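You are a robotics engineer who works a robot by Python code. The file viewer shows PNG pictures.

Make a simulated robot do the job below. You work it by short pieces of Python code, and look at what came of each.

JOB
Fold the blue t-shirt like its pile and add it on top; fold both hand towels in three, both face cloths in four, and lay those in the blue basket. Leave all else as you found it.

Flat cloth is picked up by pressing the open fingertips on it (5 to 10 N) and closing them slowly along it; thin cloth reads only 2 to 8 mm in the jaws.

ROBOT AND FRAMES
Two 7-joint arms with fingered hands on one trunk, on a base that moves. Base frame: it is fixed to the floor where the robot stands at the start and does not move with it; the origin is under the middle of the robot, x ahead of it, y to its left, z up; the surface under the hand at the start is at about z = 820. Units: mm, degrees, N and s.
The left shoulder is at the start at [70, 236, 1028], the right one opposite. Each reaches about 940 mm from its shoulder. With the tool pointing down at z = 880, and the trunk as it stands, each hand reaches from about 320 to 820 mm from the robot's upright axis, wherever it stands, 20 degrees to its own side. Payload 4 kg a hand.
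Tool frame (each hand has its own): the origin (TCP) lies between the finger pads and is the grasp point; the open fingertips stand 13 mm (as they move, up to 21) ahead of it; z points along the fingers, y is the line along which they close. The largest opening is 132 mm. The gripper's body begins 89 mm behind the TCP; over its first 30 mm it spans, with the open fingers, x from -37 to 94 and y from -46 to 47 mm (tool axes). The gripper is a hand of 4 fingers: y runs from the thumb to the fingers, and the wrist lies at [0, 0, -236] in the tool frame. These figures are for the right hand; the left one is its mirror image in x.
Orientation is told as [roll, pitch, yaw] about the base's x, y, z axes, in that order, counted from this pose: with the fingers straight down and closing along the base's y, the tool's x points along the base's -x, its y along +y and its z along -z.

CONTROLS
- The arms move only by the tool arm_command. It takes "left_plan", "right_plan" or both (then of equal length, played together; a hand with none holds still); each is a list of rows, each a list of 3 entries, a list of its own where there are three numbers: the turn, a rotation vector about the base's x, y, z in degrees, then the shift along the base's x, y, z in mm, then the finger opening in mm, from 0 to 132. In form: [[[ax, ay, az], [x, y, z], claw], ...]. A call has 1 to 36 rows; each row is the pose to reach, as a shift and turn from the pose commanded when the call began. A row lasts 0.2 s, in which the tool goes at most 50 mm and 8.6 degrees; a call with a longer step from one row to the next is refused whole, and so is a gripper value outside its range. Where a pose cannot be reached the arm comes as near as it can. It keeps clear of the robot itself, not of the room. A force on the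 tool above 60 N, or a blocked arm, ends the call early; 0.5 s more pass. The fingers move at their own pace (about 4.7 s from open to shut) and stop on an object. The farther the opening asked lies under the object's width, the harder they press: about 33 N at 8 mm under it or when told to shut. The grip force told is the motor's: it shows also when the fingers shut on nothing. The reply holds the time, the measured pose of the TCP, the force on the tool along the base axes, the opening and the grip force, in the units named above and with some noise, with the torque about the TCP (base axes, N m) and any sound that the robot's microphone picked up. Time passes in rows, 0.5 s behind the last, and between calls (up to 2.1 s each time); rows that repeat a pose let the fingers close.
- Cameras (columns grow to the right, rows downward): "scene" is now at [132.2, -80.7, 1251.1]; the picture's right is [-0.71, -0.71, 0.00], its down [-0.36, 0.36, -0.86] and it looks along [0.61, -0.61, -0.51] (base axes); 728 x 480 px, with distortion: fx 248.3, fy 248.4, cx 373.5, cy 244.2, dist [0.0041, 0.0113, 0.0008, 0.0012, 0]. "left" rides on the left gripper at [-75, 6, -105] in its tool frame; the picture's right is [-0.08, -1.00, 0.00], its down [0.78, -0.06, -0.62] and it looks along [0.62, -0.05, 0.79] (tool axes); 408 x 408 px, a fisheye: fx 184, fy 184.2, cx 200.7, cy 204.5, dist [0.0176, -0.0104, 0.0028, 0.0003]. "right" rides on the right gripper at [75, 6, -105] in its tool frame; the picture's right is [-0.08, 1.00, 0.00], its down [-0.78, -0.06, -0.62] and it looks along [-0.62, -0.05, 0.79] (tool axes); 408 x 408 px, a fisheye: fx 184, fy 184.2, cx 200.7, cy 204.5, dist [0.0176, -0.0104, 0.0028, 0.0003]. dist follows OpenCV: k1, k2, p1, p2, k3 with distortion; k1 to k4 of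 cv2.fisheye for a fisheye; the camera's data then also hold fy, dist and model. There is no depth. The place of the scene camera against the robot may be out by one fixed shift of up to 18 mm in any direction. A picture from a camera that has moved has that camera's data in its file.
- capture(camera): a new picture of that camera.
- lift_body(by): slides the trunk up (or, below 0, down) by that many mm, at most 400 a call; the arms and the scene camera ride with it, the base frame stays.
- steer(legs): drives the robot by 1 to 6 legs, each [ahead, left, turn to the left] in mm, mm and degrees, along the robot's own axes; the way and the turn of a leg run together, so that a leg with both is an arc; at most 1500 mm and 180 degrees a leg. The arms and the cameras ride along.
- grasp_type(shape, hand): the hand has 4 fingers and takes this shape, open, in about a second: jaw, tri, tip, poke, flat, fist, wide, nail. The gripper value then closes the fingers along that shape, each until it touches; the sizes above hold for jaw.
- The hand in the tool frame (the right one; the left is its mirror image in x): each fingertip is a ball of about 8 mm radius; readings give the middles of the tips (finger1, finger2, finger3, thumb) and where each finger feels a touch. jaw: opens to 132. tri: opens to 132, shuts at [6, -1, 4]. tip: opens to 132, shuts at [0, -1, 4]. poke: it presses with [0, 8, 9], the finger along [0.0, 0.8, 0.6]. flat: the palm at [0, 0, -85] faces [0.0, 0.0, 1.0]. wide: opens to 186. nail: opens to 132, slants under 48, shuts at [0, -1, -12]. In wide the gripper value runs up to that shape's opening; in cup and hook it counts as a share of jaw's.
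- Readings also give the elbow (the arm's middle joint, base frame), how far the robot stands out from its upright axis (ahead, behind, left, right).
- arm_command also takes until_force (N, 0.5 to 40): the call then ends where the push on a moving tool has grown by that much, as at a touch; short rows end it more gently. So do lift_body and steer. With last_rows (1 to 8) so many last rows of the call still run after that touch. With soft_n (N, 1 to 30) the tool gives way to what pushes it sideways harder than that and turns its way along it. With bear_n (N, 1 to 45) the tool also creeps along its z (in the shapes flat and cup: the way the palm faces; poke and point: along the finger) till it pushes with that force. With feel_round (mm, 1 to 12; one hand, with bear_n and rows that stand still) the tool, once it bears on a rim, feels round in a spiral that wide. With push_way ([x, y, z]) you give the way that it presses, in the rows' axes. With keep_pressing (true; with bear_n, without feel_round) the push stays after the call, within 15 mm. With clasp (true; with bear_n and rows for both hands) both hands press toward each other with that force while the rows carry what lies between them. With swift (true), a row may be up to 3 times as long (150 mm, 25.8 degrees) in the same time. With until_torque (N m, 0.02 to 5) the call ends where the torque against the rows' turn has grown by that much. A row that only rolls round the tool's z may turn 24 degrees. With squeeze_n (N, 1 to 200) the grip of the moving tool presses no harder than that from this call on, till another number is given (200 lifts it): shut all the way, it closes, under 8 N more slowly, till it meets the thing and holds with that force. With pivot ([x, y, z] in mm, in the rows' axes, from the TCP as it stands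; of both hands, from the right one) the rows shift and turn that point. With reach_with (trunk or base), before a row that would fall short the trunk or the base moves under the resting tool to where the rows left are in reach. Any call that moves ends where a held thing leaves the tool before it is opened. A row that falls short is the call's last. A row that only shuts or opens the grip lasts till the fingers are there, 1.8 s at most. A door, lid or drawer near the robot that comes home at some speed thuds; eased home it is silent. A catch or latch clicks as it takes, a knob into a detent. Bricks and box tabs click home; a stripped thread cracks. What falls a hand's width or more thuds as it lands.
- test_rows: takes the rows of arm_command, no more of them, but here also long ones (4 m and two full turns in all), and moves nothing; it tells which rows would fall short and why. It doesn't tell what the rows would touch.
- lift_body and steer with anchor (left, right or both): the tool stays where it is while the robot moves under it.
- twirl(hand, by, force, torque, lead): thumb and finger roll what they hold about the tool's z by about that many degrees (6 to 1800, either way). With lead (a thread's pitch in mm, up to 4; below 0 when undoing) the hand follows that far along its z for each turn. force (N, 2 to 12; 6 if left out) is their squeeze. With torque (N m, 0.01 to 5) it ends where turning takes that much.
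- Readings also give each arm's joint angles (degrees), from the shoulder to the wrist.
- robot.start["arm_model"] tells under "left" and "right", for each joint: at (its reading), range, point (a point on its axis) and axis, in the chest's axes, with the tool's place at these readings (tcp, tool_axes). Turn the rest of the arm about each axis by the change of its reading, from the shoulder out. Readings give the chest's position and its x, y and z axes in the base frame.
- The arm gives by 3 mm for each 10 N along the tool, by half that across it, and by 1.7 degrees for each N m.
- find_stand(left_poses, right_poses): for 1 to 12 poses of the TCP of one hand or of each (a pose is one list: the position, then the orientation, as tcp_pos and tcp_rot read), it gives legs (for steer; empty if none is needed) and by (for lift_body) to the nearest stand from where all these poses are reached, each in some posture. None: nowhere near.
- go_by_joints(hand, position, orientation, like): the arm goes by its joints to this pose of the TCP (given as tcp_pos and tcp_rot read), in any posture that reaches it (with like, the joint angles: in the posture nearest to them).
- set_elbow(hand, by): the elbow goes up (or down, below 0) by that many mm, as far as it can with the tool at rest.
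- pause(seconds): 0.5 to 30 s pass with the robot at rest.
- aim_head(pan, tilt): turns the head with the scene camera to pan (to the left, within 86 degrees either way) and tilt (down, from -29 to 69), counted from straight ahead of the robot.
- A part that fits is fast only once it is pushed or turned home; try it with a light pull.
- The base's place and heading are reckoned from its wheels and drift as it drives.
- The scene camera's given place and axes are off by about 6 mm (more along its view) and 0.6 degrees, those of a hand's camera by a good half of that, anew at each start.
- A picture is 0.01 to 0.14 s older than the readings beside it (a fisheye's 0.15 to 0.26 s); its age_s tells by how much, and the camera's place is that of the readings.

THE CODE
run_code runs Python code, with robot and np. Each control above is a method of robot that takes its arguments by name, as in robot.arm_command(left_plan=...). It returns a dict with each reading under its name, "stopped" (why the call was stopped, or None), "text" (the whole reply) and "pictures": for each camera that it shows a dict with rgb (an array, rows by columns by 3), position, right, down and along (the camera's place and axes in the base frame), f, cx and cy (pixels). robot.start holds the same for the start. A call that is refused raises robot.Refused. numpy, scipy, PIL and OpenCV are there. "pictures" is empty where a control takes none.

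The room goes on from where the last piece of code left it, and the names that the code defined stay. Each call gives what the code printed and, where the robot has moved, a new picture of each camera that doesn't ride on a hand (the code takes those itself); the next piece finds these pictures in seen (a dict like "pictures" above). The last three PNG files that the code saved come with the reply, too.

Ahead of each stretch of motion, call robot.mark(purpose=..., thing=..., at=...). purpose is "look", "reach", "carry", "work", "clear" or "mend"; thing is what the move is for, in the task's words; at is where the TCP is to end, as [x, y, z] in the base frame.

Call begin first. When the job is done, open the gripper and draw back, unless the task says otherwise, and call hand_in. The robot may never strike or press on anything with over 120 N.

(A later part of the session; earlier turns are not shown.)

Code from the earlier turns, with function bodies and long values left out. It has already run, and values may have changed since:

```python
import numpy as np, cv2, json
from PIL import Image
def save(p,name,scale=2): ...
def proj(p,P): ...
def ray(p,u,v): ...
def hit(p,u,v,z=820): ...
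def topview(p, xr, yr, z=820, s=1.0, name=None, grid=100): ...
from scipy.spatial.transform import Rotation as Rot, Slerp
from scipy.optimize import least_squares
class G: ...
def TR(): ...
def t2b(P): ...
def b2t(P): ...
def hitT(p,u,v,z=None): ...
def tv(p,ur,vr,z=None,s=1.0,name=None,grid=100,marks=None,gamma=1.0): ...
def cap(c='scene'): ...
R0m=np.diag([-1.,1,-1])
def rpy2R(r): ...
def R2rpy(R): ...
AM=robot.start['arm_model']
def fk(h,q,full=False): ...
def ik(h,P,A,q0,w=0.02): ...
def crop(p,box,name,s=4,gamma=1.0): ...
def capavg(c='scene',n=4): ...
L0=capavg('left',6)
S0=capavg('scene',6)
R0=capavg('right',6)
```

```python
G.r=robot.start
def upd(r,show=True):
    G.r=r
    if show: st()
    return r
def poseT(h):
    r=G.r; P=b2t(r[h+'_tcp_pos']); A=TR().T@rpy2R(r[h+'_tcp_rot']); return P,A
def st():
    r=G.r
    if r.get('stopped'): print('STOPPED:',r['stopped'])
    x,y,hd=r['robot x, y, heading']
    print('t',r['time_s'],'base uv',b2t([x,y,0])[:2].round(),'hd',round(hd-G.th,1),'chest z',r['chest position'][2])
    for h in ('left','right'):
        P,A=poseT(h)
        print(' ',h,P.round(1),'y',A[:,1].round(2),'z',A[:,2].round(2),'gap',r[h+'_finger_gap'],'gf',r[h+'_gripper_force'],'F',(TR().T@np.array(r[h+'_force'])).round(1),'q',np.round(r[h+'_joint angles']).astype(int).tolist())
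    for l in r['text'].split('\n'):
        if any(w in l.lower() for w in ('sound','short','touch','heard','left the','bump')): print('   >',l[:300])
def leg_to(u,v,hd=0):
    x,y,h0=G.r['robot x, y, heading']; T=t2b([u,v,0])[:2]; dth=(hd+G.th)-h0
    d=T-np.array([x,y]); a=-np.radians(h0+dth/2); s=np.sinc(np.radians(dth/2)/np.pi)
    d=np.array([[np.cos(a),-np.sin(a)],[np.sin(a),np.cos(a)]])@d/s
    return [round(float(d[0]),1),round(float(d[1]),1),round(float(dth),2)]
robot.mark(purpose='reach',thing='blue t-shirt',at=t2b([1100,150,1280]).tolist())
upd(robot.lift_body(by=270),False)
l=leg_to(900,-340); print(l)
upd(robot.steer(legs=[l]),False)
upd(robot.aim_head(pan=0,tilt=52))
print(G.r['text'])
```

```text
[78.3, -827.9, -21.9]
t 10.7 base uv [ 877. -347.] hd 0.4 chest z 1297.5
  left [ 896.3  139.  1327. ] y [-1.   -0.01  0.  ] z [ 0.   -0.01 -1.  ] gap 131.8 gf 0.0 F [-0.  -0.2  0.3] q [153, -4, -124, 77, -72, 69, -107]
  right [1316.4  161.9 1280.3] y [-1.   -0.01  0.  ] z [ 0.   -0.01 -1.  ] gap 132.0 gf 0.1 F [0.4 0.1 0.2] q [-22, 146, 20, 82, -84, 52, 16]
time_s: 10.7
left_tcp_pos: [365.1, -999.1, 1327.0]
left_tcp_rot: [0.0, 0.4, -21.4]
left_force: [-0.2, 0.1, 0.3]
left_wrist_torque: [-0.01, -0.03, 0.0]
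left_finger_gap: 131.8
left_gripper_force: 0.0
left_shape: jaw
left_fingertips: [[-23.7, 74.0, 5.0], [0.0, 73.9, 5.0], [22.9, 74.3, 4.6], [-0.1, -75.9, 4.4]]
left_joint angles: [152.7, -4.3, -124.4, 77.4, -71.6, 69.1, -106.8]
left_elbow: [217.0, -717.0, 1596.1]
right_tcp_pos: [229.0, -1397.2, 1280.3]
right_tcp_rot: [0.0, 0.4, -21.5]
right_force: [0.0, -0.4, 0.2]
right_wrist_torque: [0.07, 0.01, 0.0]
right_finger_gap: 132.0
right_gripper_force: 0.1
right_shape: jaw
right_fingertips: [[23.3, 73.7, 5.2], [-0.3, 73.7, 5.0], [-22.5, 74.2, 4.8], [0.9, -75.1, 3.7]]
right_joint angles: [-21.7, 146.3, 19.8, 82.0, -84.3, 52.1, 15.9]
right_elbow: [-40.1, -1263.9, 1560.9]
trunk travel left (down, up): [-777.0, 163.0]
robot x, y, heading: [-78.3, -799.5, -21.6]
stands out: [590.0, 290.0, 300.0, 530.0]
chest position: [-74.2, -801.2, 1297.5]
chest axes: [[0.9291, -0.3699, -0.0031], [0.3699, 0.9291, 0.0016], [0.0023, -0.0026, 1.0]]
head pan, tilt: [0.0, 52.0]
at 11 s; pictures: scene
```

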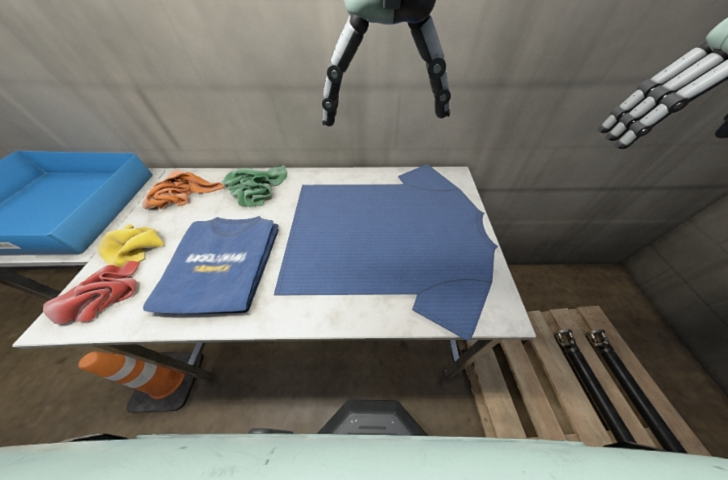

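```python
S1=capavg('scene',6); L1=capavg('left',4); R1=capavg('right',4)
print({k:v for k,v in S1.items() if k!='rgb'}); print(b2t(S1['position']))
tv(S1,(-100,1400),(-100,850),s=1.0,name='t0.png')
crop(S1,(130,200,300,330),'c1.png',7)
tv(R1,(-100,1400),(-100,850),s=0.8,name='t1.png')
```

```text
{'position': array([  56.2, -853.5, 1482.6]), 'right': array([-0.37  , -0.929 , -0.0016]), 'down': array([-0.7339,  0.2933, -0.6126]), 'along': array([ 0.5696, -0.2255, -0.7904]), 'f': 248.3, 'cx': 373.5, 'cy': 244.2, 'fy': 248.4, 'dist': array([0.0041, 0.0113, 0.0008, 0.0012, 0.    ]), 'model': 'radial', 'age_s': 0.081}
[ 877.02017363 -201.96906954 1482.6       ]
at 11 s; pictures: t0.png, c1.png, t1.png
```

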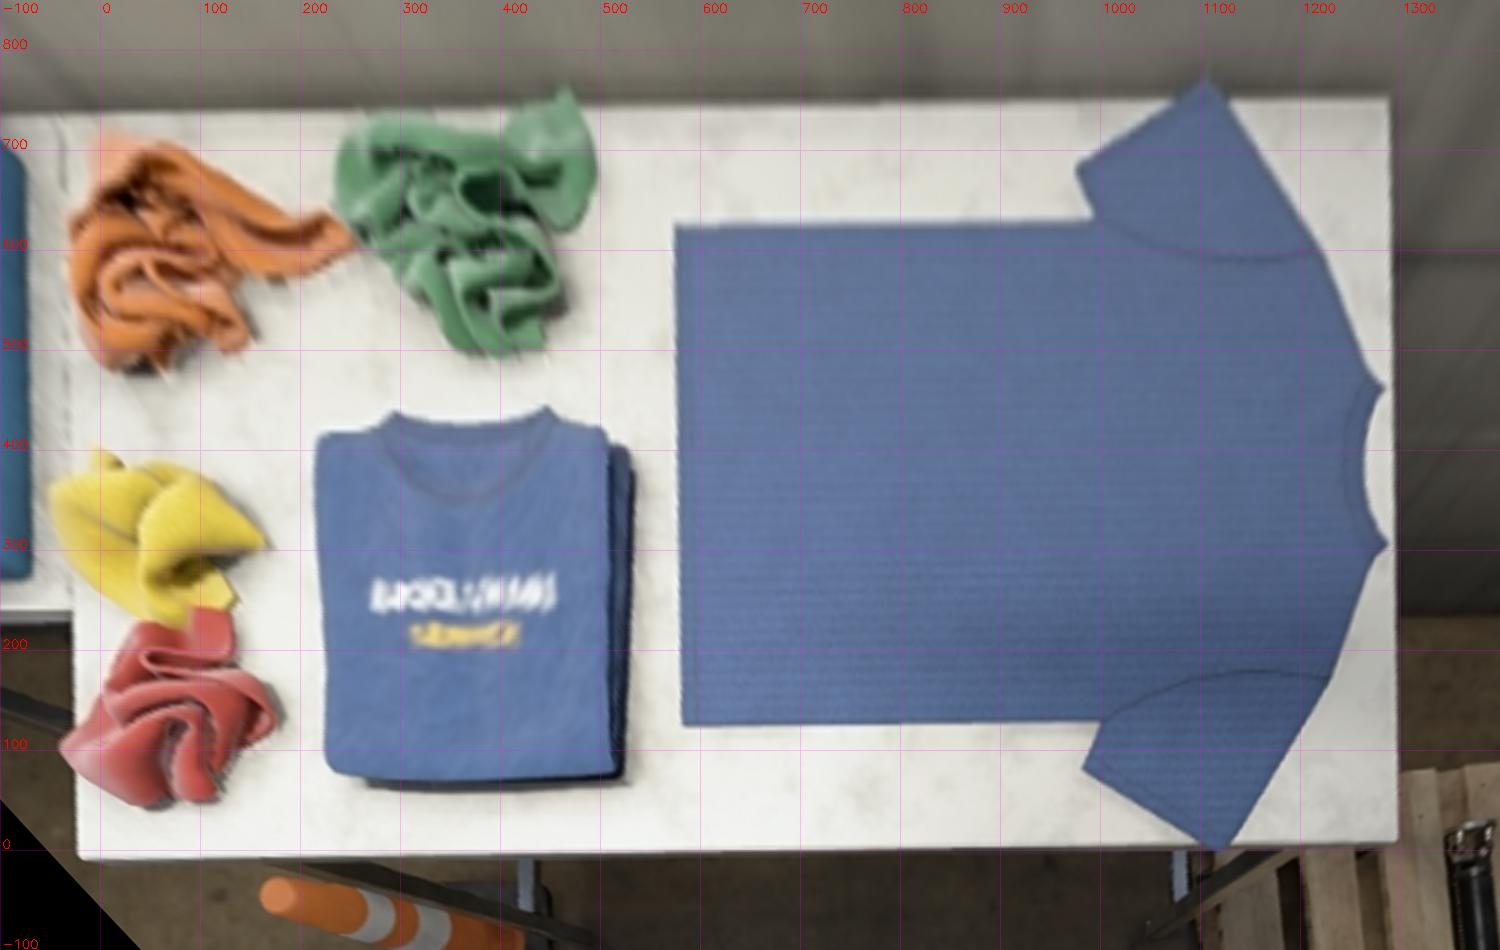

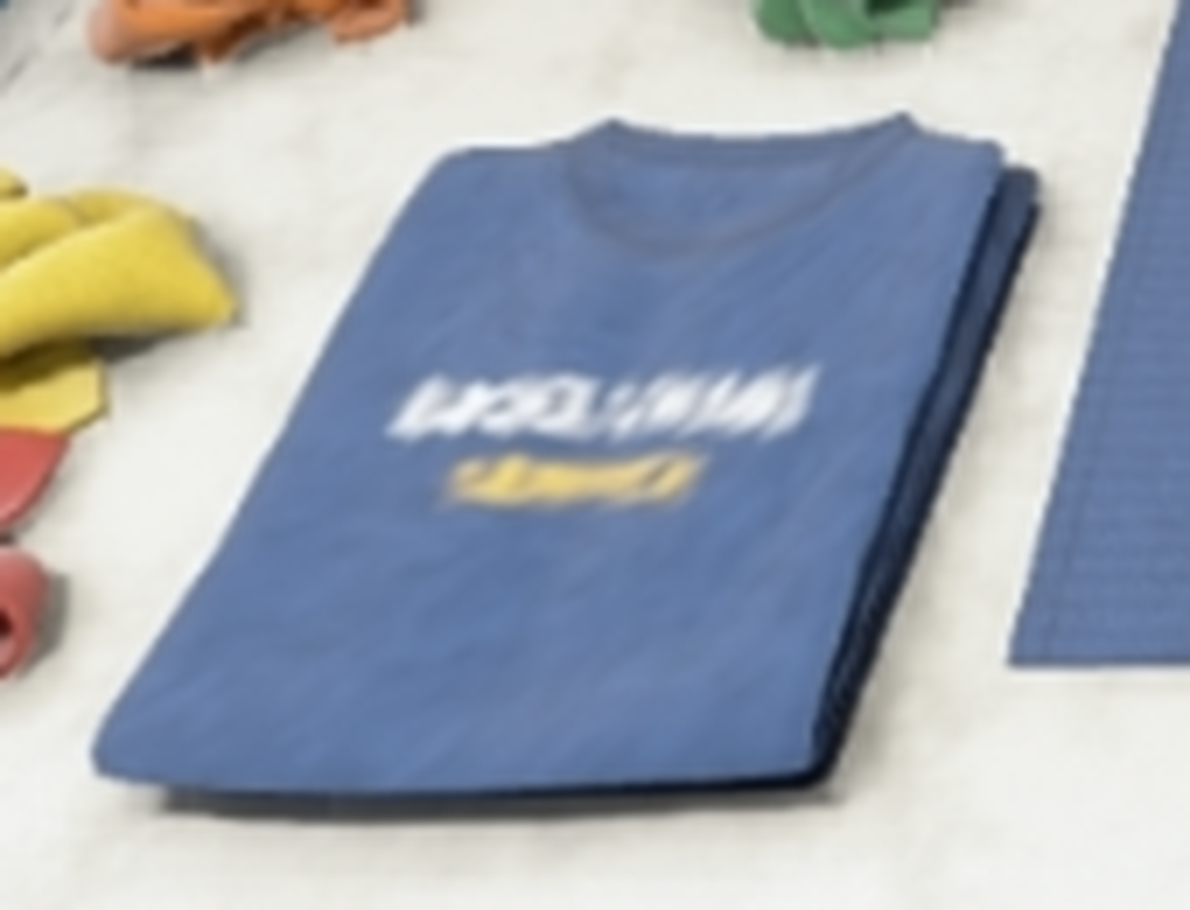

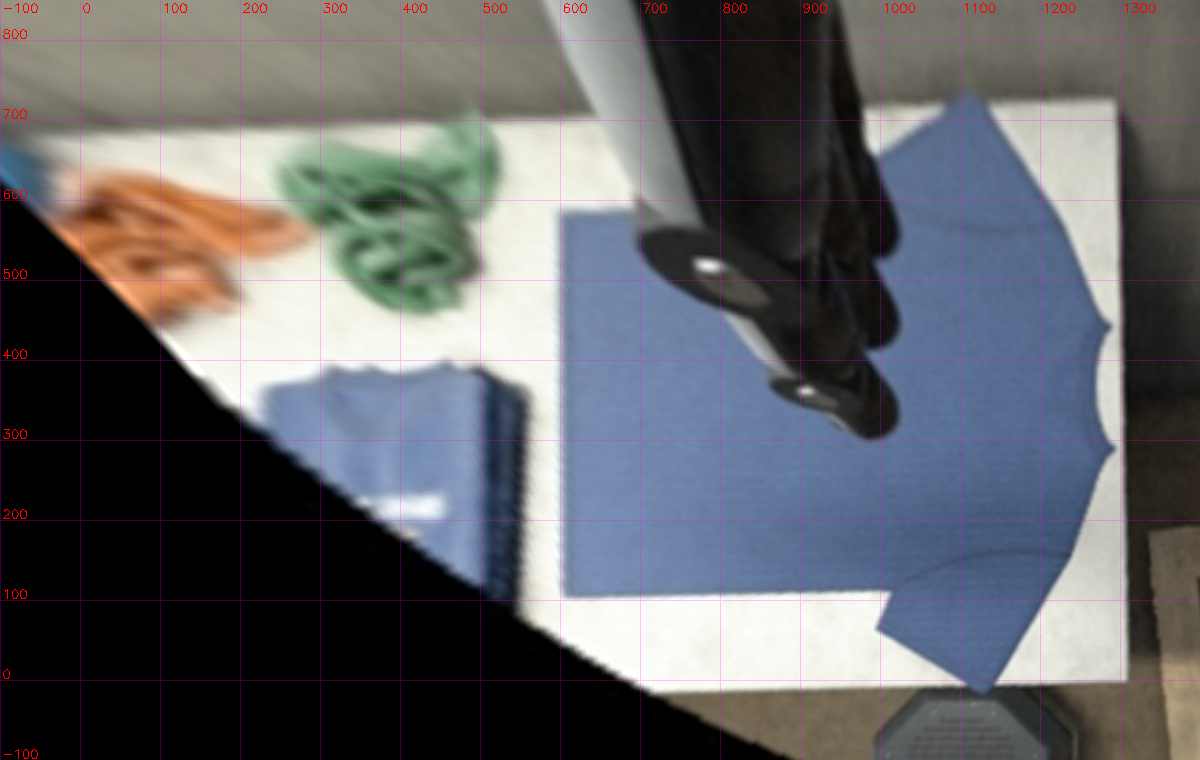

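```python
def tipsB(r,h):
    A=rpy2R(r[h+'_tcp_rot']); return np.array(r[h+'_fingertips'])@A.T+np.array(r[h+'_tcp_pos'])
def ovl(p,pts,box,name,s=8,rad=8,gamma=0.7):
    a=(255*(p['rgb']/255.)**gamma).astype(np.uint8)
    im=np.array(Image.fromarray(a).crop(box).resize((int((box[2]-box[0])*s),int((box[3]-box[1])*s)),Image.LANCZOS))
    for P in pts:
        u,v=proj(p,P); d=(np.array(P)-p['position'])@p['along']
        cv2.circle(im,(int((u+.5-box[0])*s),int((v+.5-box[1])*s)),max(2,int(rad*p['f']/d*s)),(255,0,0),1)
    if name: Image.fromarray(im).save(name)
    return im
r1=G.r
ovl(S1,tipsB(r1,'left'),(310,80,470,140),'c0.png')
ovl(S1,tipsB(r1,'right'),(580,90,728,160),'c1.png')
ovl(S0,tipsB(robot.start,'right'),(320,180,410,245),'c2.png',12)
```

```text
at 11 s; pictures: c0.png, c1.png, c2.png
```

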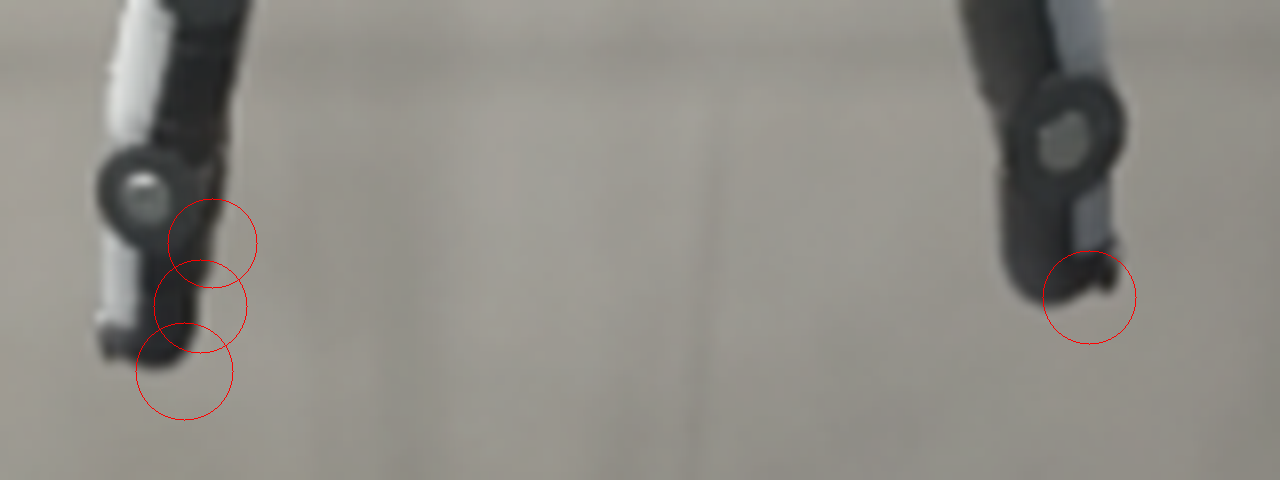

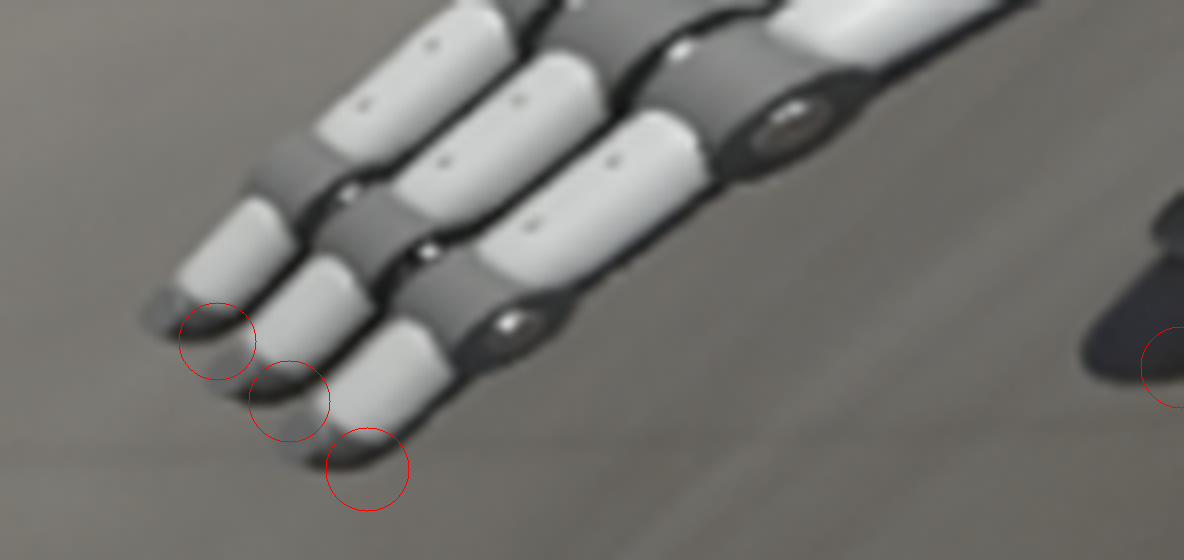

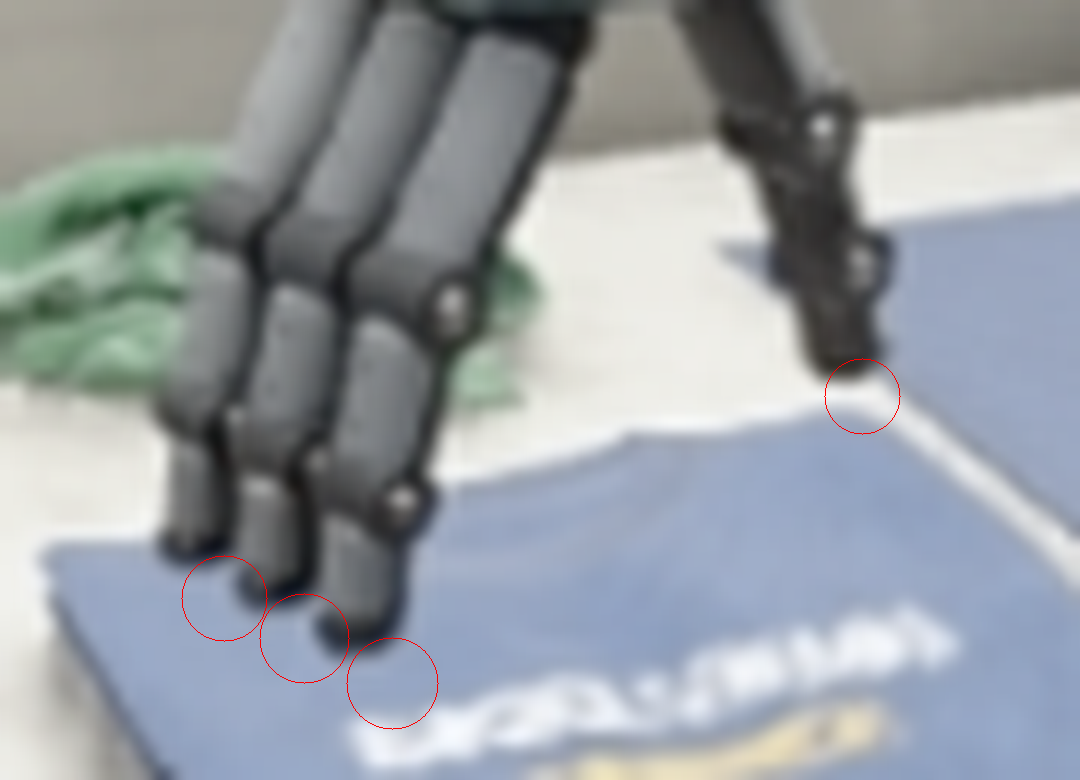

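```python
def raw(p): return p.get('raw',p)
G.cal=np.zeros(9)
def corr(p,c=None,hd=None):
    c=G.cal if c is None else c; p=raw(p); q=dict(p); q['raw']=p
    hd=p['hd']; Rz=Rot.from_euler('z',hd,degrees=True).as_matrix()
    C=np.stack([p['right'],p['down'],p['along']],1); U,_,Vt=np.linalg.svd(C); C=U@Vt
    q['position']=p['position']+Rz@c[:3]+C@c[3:6]
    C=C@Rot.from_rotvec(np.radians(c[6:9])).as_matrix(); q['right'],q['down'],q['along']=C.T
    return q
S0['hd']=-0.1; S1['hd']=-21.6
OBS=[]
tl=tipsB(r1,'left'); tr=tipsB(r1,'right'); t0=tipsB(robot.start,'right')
OBS+=[(S1,tl[2],(328.5,120.1)),(S1,tl[3],(440.4,112.0)),(S1,tr[0],(621.75,143.5)),(S1,tr[2],(603.5,127.6)),(S1,tr[3],(720.1,132.3)),
      (S0,t0[0],(349.3,230.5)),(S0,t0[2],(335.75,223.25)),(S0,t0[3],(389.5,208.25))]
def fitcal():
    def f(c):
        e=[]
        for p,P,uv in OBS:
            q=corr(p,c); d=(P-q['position'])@q['along']; e+=list((np.array(proj(q,P))-uv)*d/q['f']/2.5)
        return np.r_[e,c[:3]/9,c[3:6]/4,c[6:]/0.45]
    r=least_squares(f,G.cal); G.cal=r.x; print('cal',r.x.round(2),'res mm',(f(r.x)[:-9]*2.5).round(1))
fitcal()
def scene(n=4):
    p=capavg('scene',n); p['hd']=G.r['robot x, y, heading'][2]; return corr(p)
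S1c=corr(S1)
tv(S1c,(-100,1400),(-100,850),s=1.0,name='t0.png')
```

```text
cal [ 1.28 -0.83 -4.32  2.56  3.31 -4.27 -0.47  0.36 -0.16] res mm [ 0.1 -1.   2.4 -1.6 -1.3  0.6 -1.2  0.6  1.6 -1.   0.6  1.7 -0.2  2.5
 -1.2 -0.4]
at 11 s; pictures: t0.png
```

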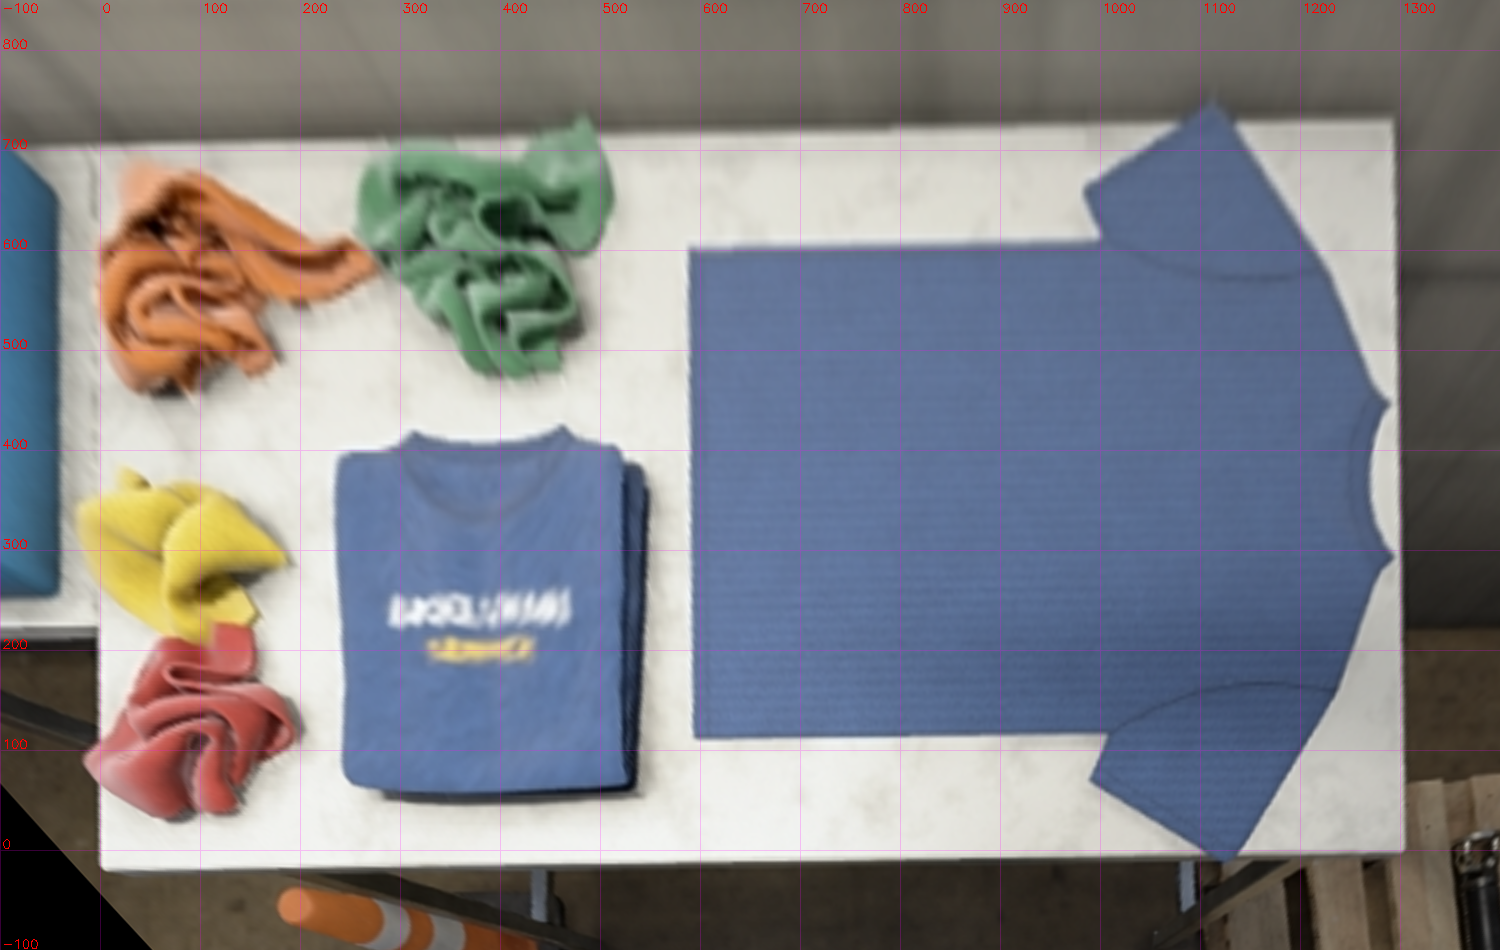

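```python
def rereg(FL,FR):
    a=t2b([*FL,0]); b=t2b([*FR,0]); d=b-a
    G.O=a[:2].copy(); G.th=float(np.degrees(np.arctan2(d[1],d[0]))+90); print('table',G.O.round(1),round(G.th,2),np.linalg.norm(d).round())
rereg((0,-19),(1303,-1))
def ori(psi,lean=0,to=90):
    # psi: direction thumb->fingers in the table plane (deg from +u); fingers lean by 'lean' toward direction 'to'
    y=np.array([np.cos(np.radians(psi)),np.sin(np.radians(psi)),0]); z=np.array([0,0,-1.]); A=np.stack([np.cross(y,z),y,z],1)
    d=np.array([np.cos(np.radians(to)),np.sin(np.radians(to)),0]); ax=np.cross(z,d)
    return Rot.from_rotvec(ax*np.radians(lean)).as_matrix()@A
def toChest(P,A,stand=None):
    if stand is None:
        C=np.array(G.r['chest axes']).T; c=np.array(G.r['chest position'])
    else:
        u,v,hd,z=stand; C=Rot.from_euler('z',hd+G.th,degrees=True).as_matrix(); c=t2b([u,v,z])+C@[3,0,0]
    return C.T@(t2b(P)-c), C.T@TR()@A
def ikT(h,P,A,q0=None,stand=None,w=0.05):
    p,a=toChest(np.array(P,float),A,stand)
    return ik(h,p,a,np.array(G.r[h+'_joint angles'] if q0 is None else q0,float),w)
def sols(h,P,A,stand=None,n=25,seed=0):
    rng=np.random.default_rng(seed); lo,hi=np.array(AM[h]['range']).T; out=[]
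    for i in range(n):
        q,e,ea=ikT(h,P,A,rng.uniform(lo,hi),stand,0.005)
        if e<1.5 and ea<1: 
            el=fk(h,q,True)[2][3]; out.append((np.minimum(q-lo,hi-q).min().round(),q.round().astype(int).tolist(),el.round().tolist()))
    return sorted(out,reverse=True)
stand=(877,-240,0,1297)
for h,P,A in [('left',(635,140,835),ori(0)),('right',(1116,40,835),ori(190)),('left',(635,320,845),ori(0,30,270)),('right',(1116,410,845),ori(170,20,270))]:
    print(h,P)
    for s in sols(h,P,A,stand,20)[:7]: print('  ',s)
tv(S1c,(550,1350),(-50,800),s=1.3,name='t0.png',grid=50)
```

```text
table [ 554.4 -108.9] -21.21 1303.0
left (635, 140, 835)
   (np.float64(8.0), [71, 54, -97, 121, -76, -21, 65], [284.0, 499.0, -79.0])
   (np.float64(1.0), [106, 38, -146, 123, -44, -12, 74], [348.0, 436.0, 55.0])
   (np.float64(1.0), [61, 54, -84, 120, -83, -24, 64], [269.0, 499.0, -110.0])
right (1116, 40, 835)
   (np.float64(7.0), [77, 57, -114, 137, -70, -30, 66], [273.0, -509.0, -59.0])
   (np.float64(4.0), [-27, 14, -10, 138, 22, -111, -106], [-59.0, -311.0, -315.0])
   (np.float64(2.0), [-16, 36, -33, 138, 58, -113, -112], [12.0, -426.0, -285.0])
   (np.float64(1.0), [169, 139, 140, 137, 67, -114, -113], [39.0, -448.0, -273.0])
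   (np.float64(1.0), [101, 43, -146, 138, -48, -27, 70], [332.0, -459.0, 27.0])
   (np.float64(1.0), [55, 59, -88, 137, -83, -32, 65], [237.0, -516.0, -114.0])
   (np.float64(1.0), [55, 59, -88, 137, -83, -32, 65], [237.0, -516.0, -114.0])
left (635, 320, 845)
   (np.float64(1.0), [64, 6, 22, 3, -73, -113, -23], [389.0, 285.0, -124.0])
   (np.float64(1.0), [64, -5, -22, 3, 72, -113, -158], [390.0, 194.0, -124.0])
   (np.float64(1.0), [64, -5, -22, 3, 72, -113, -158], [390.0, 194.0, -124.0])
   (np.float64(1.0), [64, -5, -23, 3, 73, -114, -158], [389.0, 195.0, -125.0])
right (1116, 410, 845)
   (np.float64(11.0), [57, 0, -1, 28, 5, -104, -84], [374.0, -234.0, -164.0])
   (np.float64(11.0), [57, 0, -2, 27, 7, -104, -86], [375.0, -233.0, -163.0])
   (np.float64(11.0), [56, 0, -1, 28, 4, -104, -84], [374.0, -234.0, -164.0])
   (np.float64(4.0), [67, -3, -2, 6, 28, -94, -105], [400.0, -218.0, -102.0])
at 11 s; pictures: t0.png
```

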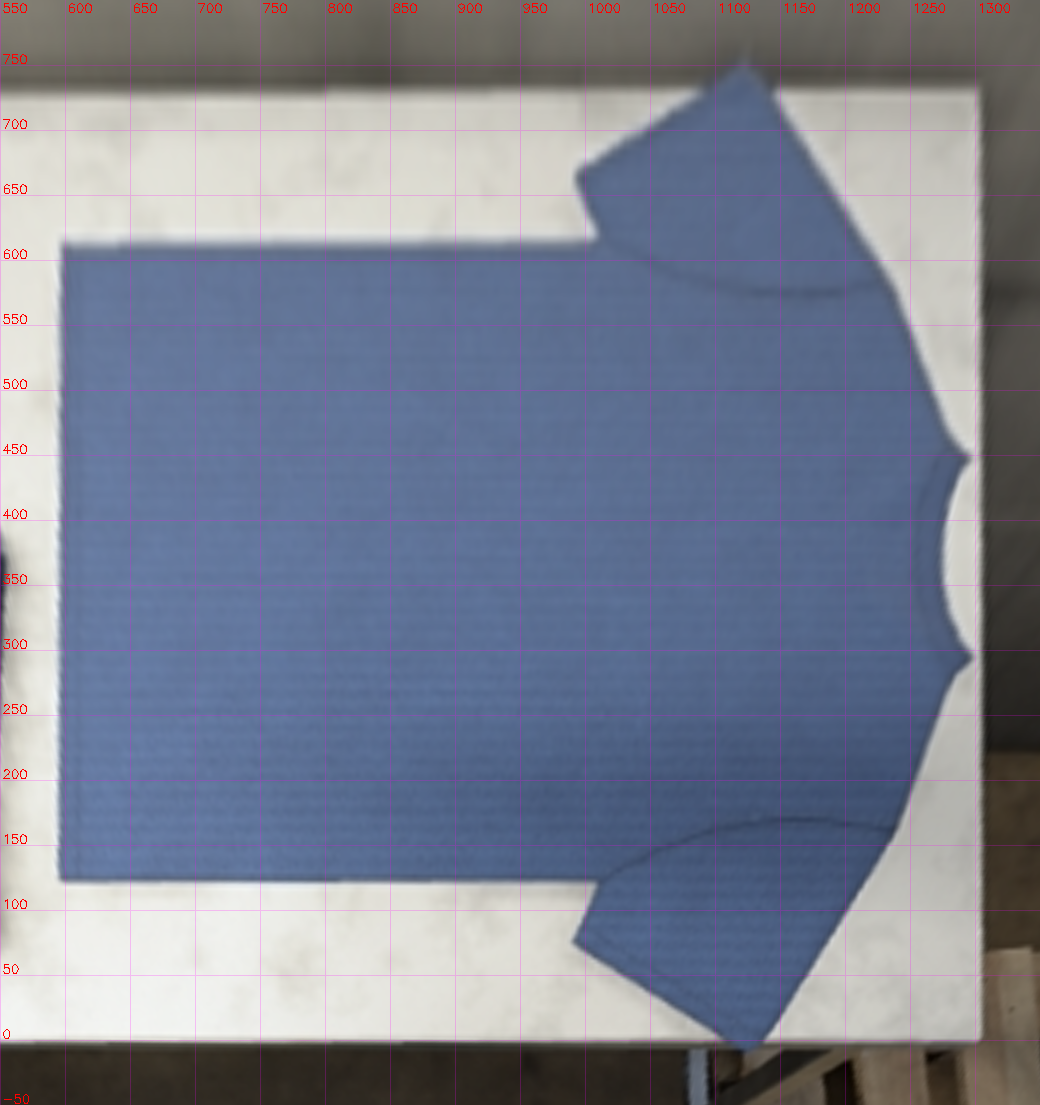

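```python
# fast FK/IK with analytic Jacobian
_M={}
for h in AM:
    m=AM[h]; ax=np.array(m['axis'],float); ax/=np.linalg.norm(ax,axis=1)[:,None]
    Ks=[np.array([[0,-a[2],a[1]],[a[2],0,-a[0]],[-a[1],a[0],0]]) for a in ax]
    T=np.array(m['tool_axes']).T; U,_,Vt=np.linalg.svd(T)
    _M[h]=dict(ax=ax,K=Ks,K2=[k@k for k in Ks],p=np.array(m['point'],float),at=np.array(m['at']),tcp=np.array(m['tcp']),T=U@Vt,lo=np.array(m['range'])[:,0],hi=np.array(m['range'])[:,1])
def fkj(h,q):
    m=_M[h]; R=np.eye(3); t=np.zeros(3); ps=np.zeros((7,3)); as_=np.zeros((7,3)); d=np.radians(q-m['at'])
    for i in range(7):
        p=m['p'][i]; ps[i]=R@p+t; as_[i]=R@m['ax'][i]
        Ri=np.eye(3)+np.sin(d[i])*m['K'][i]+(1-np.cos(d[i]))*m['K2'][i]
        t=t+R@(p-Ri@p); R=R@Ri
    P=R@m['tcp']+t
    return P,R@m['T'],np.vstack([np.cross(as_,P-ps).T,300*as_.T]),ps
def ik2(h,P,A,q0,it=60,cen=0.3):
    m=_M[h]; q=np.clip(np.array(q0,float),m['lo']+1,m['hi']-1)
    for i in range(it):
        p,a,J,ps=fkj(h,q); e=np.r_[P-p,300*Rot.from_matrix(A@a.T).as_rotvec()]
        ml=q-m['lo']; mh=m['hi']-q
        g=(np.exp(-ml/12)-np.exp(-mh/12))*cen*(i<it-8)*0.3
        Jp=J.T@np.linalg.inv(J@J.T+400*np.eye(6)); dq=Jp@e+(g-Jp@(J@g))
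        lock=((ml<1.01)&(dq<0))|((mh<1.01)&(dq>0))
        if lock.any():
            J2=J*(~lock); dq=J2.T@np.linalg.solve(J2@J2.T+400*np.eye(6),e)
        dq=np.degrees(dq); dq*=min(1,12/max(1e-9,np.abs(dq).max())); q=np.clip(q+dq,m['lo']+1,m['hi']-1)
    p,a,J,ps=fkj(h,q)
    return q,np.linalg.norm(P-p),np.degrees(np.linalg.norm(Rot.from_matrix(A@a.T).as_rotvec())),ps
def ikT(h,P,A,q0=None,stand=None,it=60):
    p,a=toChest(np.array(P,float),A,stand); return ik2(h,p,a,G.r[h+'_joint angles'] if q0 is None else q0,it)
def marg(h,q): m=_M[h]; return np.minimum(q-m['lo'],m['hi']-q).min()
QN=[15,20,-10,70,0,-85,-85]
for cz in (1297,1370,1440):
  for lean in (-30,0,30):
    print('chest',cz,'lean',lean)
    for du in (-50,236,450):
        row=''
        for x in range(100,851,50):
            q,e,ea,ps=ikT('right',(du,x,835),ori(180,lean,90),QN,(0,0,0,cz))
            row+=' %3s'%(int(marg('right',q)) if e<2 and ea<1 else '.')
        print('   du %4d'%du,row)
print('          ',' '.join('%3d'%x for x in range(100,851,50)))
```

```text
chest 1297 lean -30
   du  -50    .   .   .   .   .   .   .   .   .   .   .   .   .   .   .   .
   du  236    .   .   .   .   .   .   .   .   .   1   1   .   .   .   .   .
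   du  450    .   .   .   .   .   .   .   .   1   1   .   .   .   .   .   .
chest 1297 lean 0
   du  -50    1   1   1   .   1   1   2   4   6   8   5   3   .   .   .   .
   du  236    .   .   .   2   3   1   .   1   2   4   8  13  21   .   .   .
   du  450    .   3   1   1   1   .   1   2   4   7  12  19  21   .   .   .
chest 1297 lean 30
   du  -50    .   .   1   5  10  14  18  21  25  28  23  19  15  10   .   .
   du  236    .   .   .   .   .   4  10  16  22  23  23  24  25  25  25   8
   du  450    6   8  11  13   4   4   1   1   5  12  19  25  30  34  26   .
chest 1370 lean -30
   du  -50    .   .   .   .   .   .   .   1   1   .   .   .   .   .   .   .
   du  236    .   .   .   .   .   .   .   .   .   4   .   .   .   .   .   .
   du  450    .   .   .   .   .   .   .   .   3   .   .   .   .   .   .   .
chest 1370 lean 0
   du  -50   13  13  12  12  12  12  13  15  11   8   5   .   .   .   .   .
   du  236    1   5   8  12  16  13  12  12  13  15  19  23  23   .   .   .
   du  450    .   1   3   9  12  12  12  13  15  18  23  32   .   .   .   .
chest 1370 lean 30
   du  -50    2   6  11  15  19  24  28  32  31  26  22  17  13   .   .   .
   du  236   13  11   9   9  12  16  21  26  28  27  27  27  27  26  25   .
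   du  450   11  14  18  22  21   1   2  10  16  21  26  30  34  34   .   .
chest 1440 lean -30
   du  -50    9   6   5   4   5   5   2   1   .   .   .   .   .   .   .   .
   du  236    7   3   1   .   .   .   .   3   9   .   .   .   .   .   .   .
   du  450    8   5   3   2   2   3   5  11   .   .   .   .   .   .   .   .
chest 1440 lean 0
   du  -50   24  24  23  23  23  21  17  13  10   7   3   .   .   .   .   .
   du  236    5  13  20  22  22  22  22  22  22  23  23  24   .   .   .   .
   du  450    1   1   3   8  13  18  23  24  27  31  37   .   .   .   .   .
chest 1440 lean 30
   du  -50   11  10  12  18  30  35  34  31  27  23  18  14   3   .   .   .
   du  236   16  10   8  15  22  29  33  33  32  30  29  28  27  26   .   .
   du  450   15  18  20  21  22  22  23  24  26  29  32  35  35   .   .   .
           100 150 200 250 300 350 400 450 500 550 600 650 700 750 800 850
at 11 s; pictures: none, as the robot has not moved
```

```python
robot.mark(purpose='reach',thing='blue t-shirt',at=t2b([635,140,900]).tolist())
upd(robot.lift_body(by=115),False)
upd(robot.steer(legs=[leg_to(877,-190)]),False)
upd(robot.aim_head(pan=0,tilt=62))
S2=scene(); r2=G.r
tv(S2,(-100,1400),(-100,850),s=1.0,name='t0.png')
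L2=capavg('left'); save(L2,'l.png')
```

```text
t 15.9 base uv [ 873. -195.] hd -0.3 chest z 1413.0
  left [ 900.2  291.8 1441.9] y [-1. -0.  0.] z [-0.   -0.01 -1.  ] gap 131.8 gf 0.0 F [-0.1 -0.3  0.4] q [153, -4, -124, 77, -72, 69, -107]
  right [1320.   310.6 1395.5] y [-1. -0.  0.] z [ 0.   -0.01 -1.  ] gap 132.0 gf 0.0 F [ 0.  -0.1  0.1] q [-22, 146, 20, 82, -84, 52, 16]
at 16 s; pictures: scene, t0.png, l.png
```

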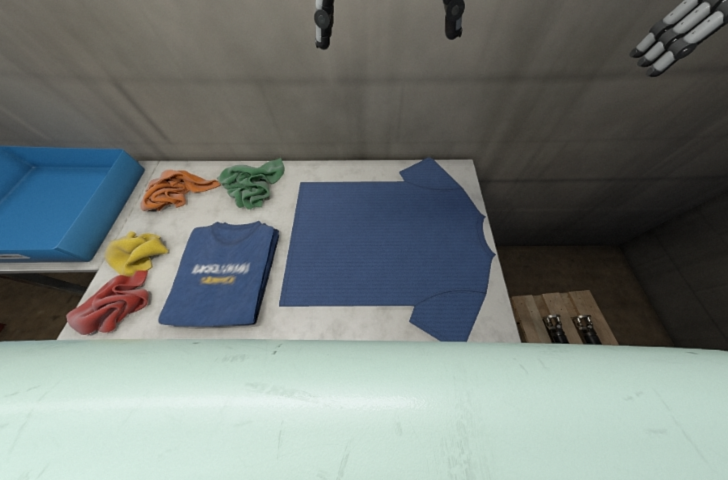

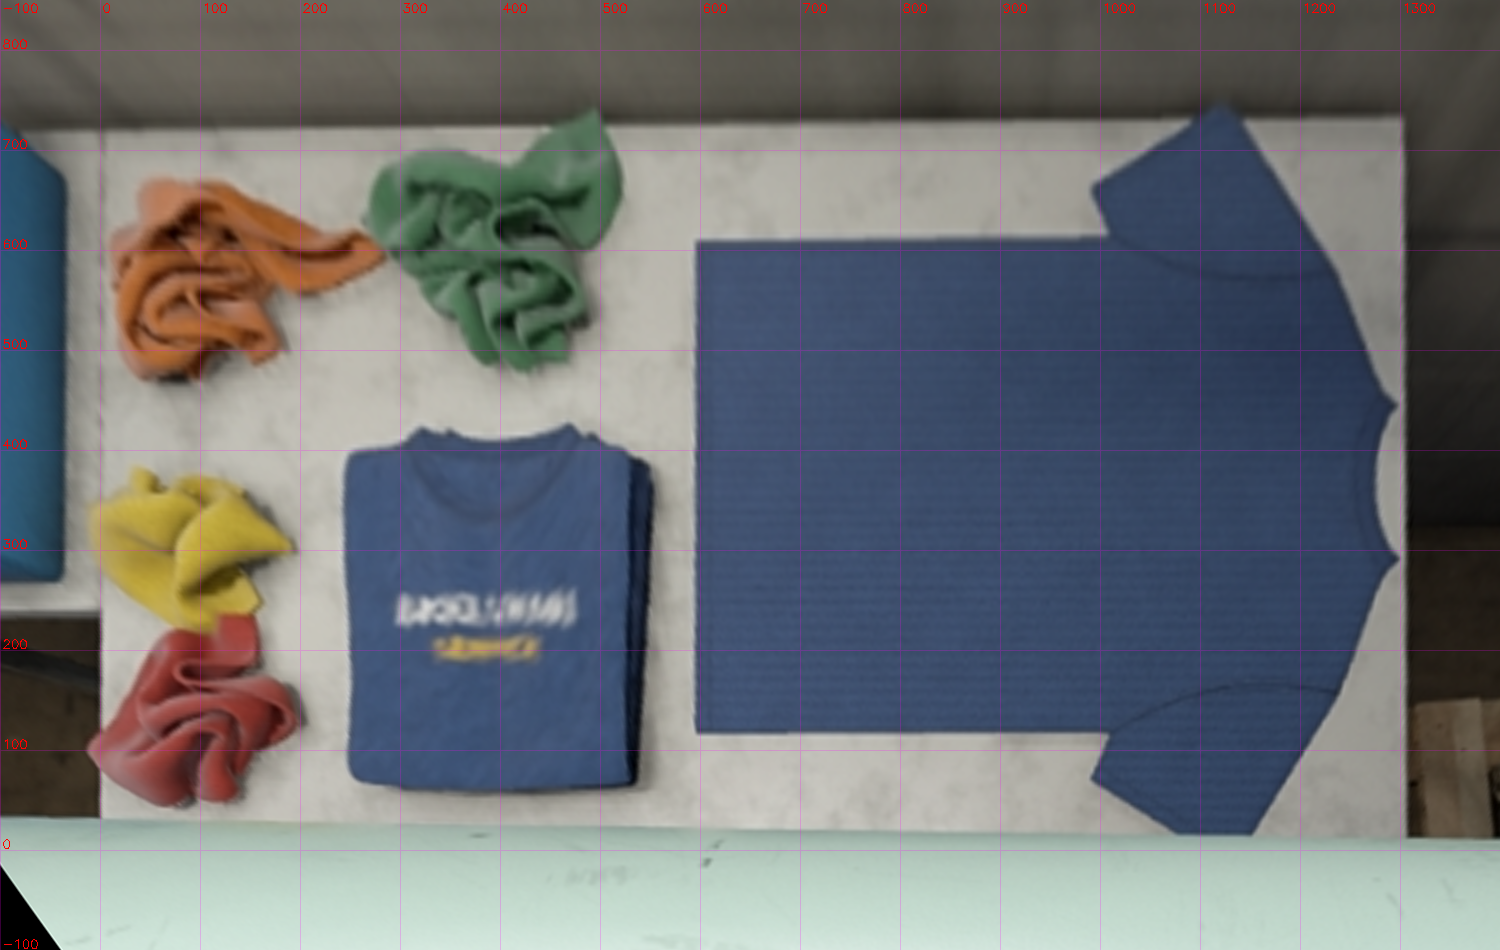

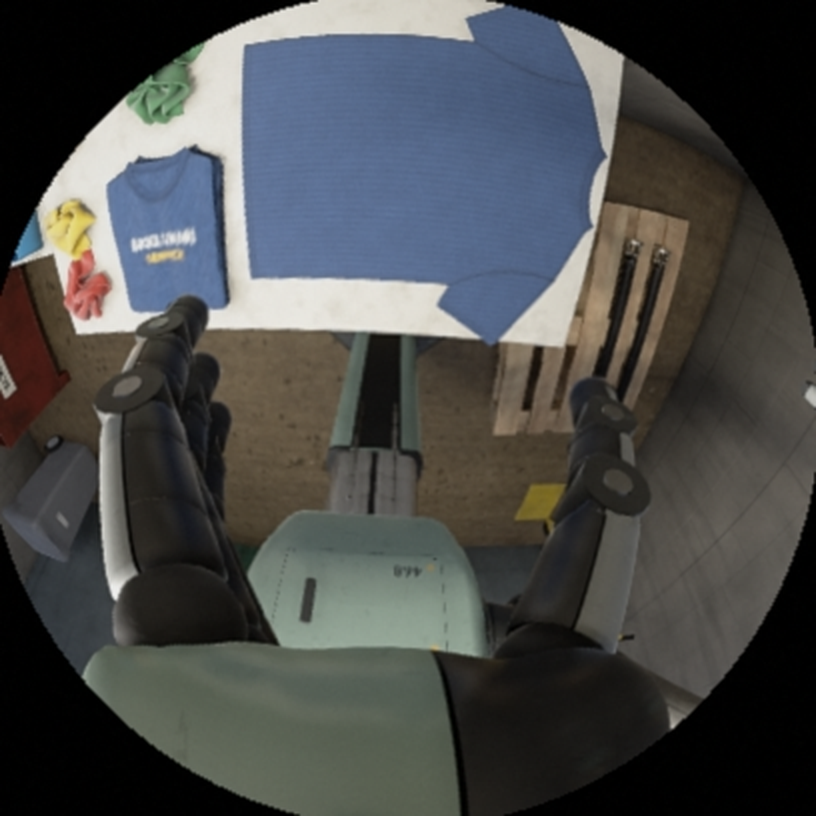

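```python
from scipy.interpolate import PchipInterpolator
def basepose(P,A): return np.round(t2b(P),1).tolist(), np.round(R2rpy(TR()@A),2).tolist()
def gbj(h,P,A,q0=None,show=True):
    q,e,ea,_=ikT(h,P,A,QN if q0 is None else q0,it=120); print('like',q.round(),round(e,1),round(ea,1))
    p,o=basepose(P,A); return upd(robot.go_by_joints(hand=h,position=p,orientation=o,like=q.round(1).tolist()),show)
G.gap={'left':132.,'right':132.}
def plan(h,wps,ns):
    # wps: list of (P,A,gap), None keeps the former value; ns rows per leg; smooth through the way points
    P0,A0=poseT(h); Ps=[P0];As=[A0];gs=[G.gap[h]]
    for w in wps:
        w=tuple(w)+(None,)*(3-len(w))
        Ps.append(Ps[-1] if w[0] is None else np.array(w[0],float)); As.append(As[-1] if w[1] is None else w[1]); gs.append(gs[-1] if w[2] is None else w[2])
    k=np.r_[0,np.cumsum(ns)]; t=np.arange(1,k[-1]+1)
    Pt=PchipInterpolator(k,np.array(Ps))(t) if len(k)>2 else np.array([Ps[0]+(Ps[1]-Ps[0])*x/k[-1] for x in t])
    At=Slerp(k,Rot.from_matrix(np.array(As)))(t).as_matrix(); gt=np.interp(t,k,gs)
    return list(zip(Pt,At,gt))
def legs_n(h,wps,v,w):
    P,A=poseT(h); out=[]
    for x in wps:
        x=tuple(x)+(None,)*(3-len(x)); P1=P if x[0] is None else np.array(x[0],float); A1=A if x[1] is None else x[1]
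        out.append(max(1,np.linalg.norm(P1-P)/v,np.degrees(Rot.from_matrix(A1@A.T).magnitude())/w)); P,A=P1,A1
    return np.array(out)
def torows(h,tr):
    P0,A0=poseT(h); T=TR()
    return [[np.round(np.degrees(T@Rot.from_matrix(A@A0.T).as_rotvec()),2).tolist(),np.round(T@(P-P0),1).tolist(),round(float(g),1)] for P,A,g in tr]
def build(L=None,R=None,v=36,w=7.5,n=None):
    W={h:x for h,x in (('left',L),('right',R)) if x}
    ns=np.ceil(np.max([legs_n(h,x,v,w) for h,x in W.items()],0)).astype(int)
    if n is not None: ns=np.maximum(ns,n)
    for it in range(30):
        T={h:plan(h,x,ns) for h,x in W.items()}; bad=False; k=np.r_[0,np.cumsum(ns)]
        for h,tr in T.items():
            Pp=np.array([poseT(h)[0]]+[t[0] for t in tr]); d=np.linalg.norm(np.diff(Pp,axis=0),axis=1)
            for i in np.where(d>47)[0][:1]: ns[np.searchsorted(k,i,side='right')-1]+=1; bad=True
        if not bad: break
    return T
def check(T,quiet=False):
    for h,tr in T.items():
        q=np.array(G.r[h+'_joint angles']); worst=(0,0,0); mm=99
        for i,(P,A,g) in enumerate(tr):
            q,e,ea,ps=ikT(h,P,A,q,it=16); mm=min(mm,marg(h,q))
            if e+3*ea>worst[0]+3*worst[1]: worst=(round(e,1),round(ea,1),i)
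        print('check',h,'rows',len(tr),'worst',worst,'margin',round(mm),'end q',q.round().astype(int).tolist())
def test(T):
    n=len(next(iter(T.values()))); idx=np.unique(np.linspace(0,n-1,min(n,36)).round().astype(int))
    r=robot.test_rows(**{h+'_plan':torows(h,[tr[i] for i in idx]) for h,tr in T.items()}); print('test:',r['text'][:700]); return r
def run(T,show=True,**kw):
    n=len(next(iter(T.values()))); parts=int(np.ceil(n/36)); step=int(np.ceil(n/parts))
    for i in range(0,n,step):
        r=robot.arm_command(**{h+'_plan':torows(h,tr[i:i+step]) for h,tr in T.items()},**kw); upd(r,False)
        for h,tr in T.items(): G.gap[h]=tr[i:i+step][-1][2]
        if r['stopped']: break
        if i+step<n and max(np.linalg.norm(poseT(h)[0]-tr[i+step-1][0]) for h,tr in T.items())>8: print('FELL SHORT'); break
    if show: st()
    return r
def move(L=None,R=None,v=36,w=7.5,n=None,show=True,**kw): return run(build(L,R,v,w,n),show,**kw)
robot.mark(purpose='reach',thing='blue t-shirt, near sleeve',at=t2b([1116,36,940]).tolist())
gbj('right',(1116,50,960),ori(190))
robot.mark(purpose='reach',thing='blue t-shirt, near hem corner',at=t2b([637,134,940]).tolist())
gbj('left',(637,134,960),ori(0))
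```

```text
like [ -31.  -22.   17.  143.  -29. -109.  -98.] 3.9 0.4
Traceback (most recent call last):
  File "code13", line 59, in <module>
    gbj('right',(1116,50,960),ori(190))
    ~~~^^^^^^^^^^^^^^^^^^^^^^^^^^^^^^^^
  File "code13", line 6, in gbj
    p,o=basepose(P,A); return upd(robot.go_by_joints(hand=h,position=p,orientation=o,like=q.round(1).tolist()),show)
                                  ~~~~~~~~~~~~~~~~~~^^^^^^^^^^^^^^^^^^^^^^^^^^^^^^^^^^^^^^^^^^^^^^^^^^^^^^^^^^
Refused: it found no way there; nothing moved
at 16 s; pictures: scene
```

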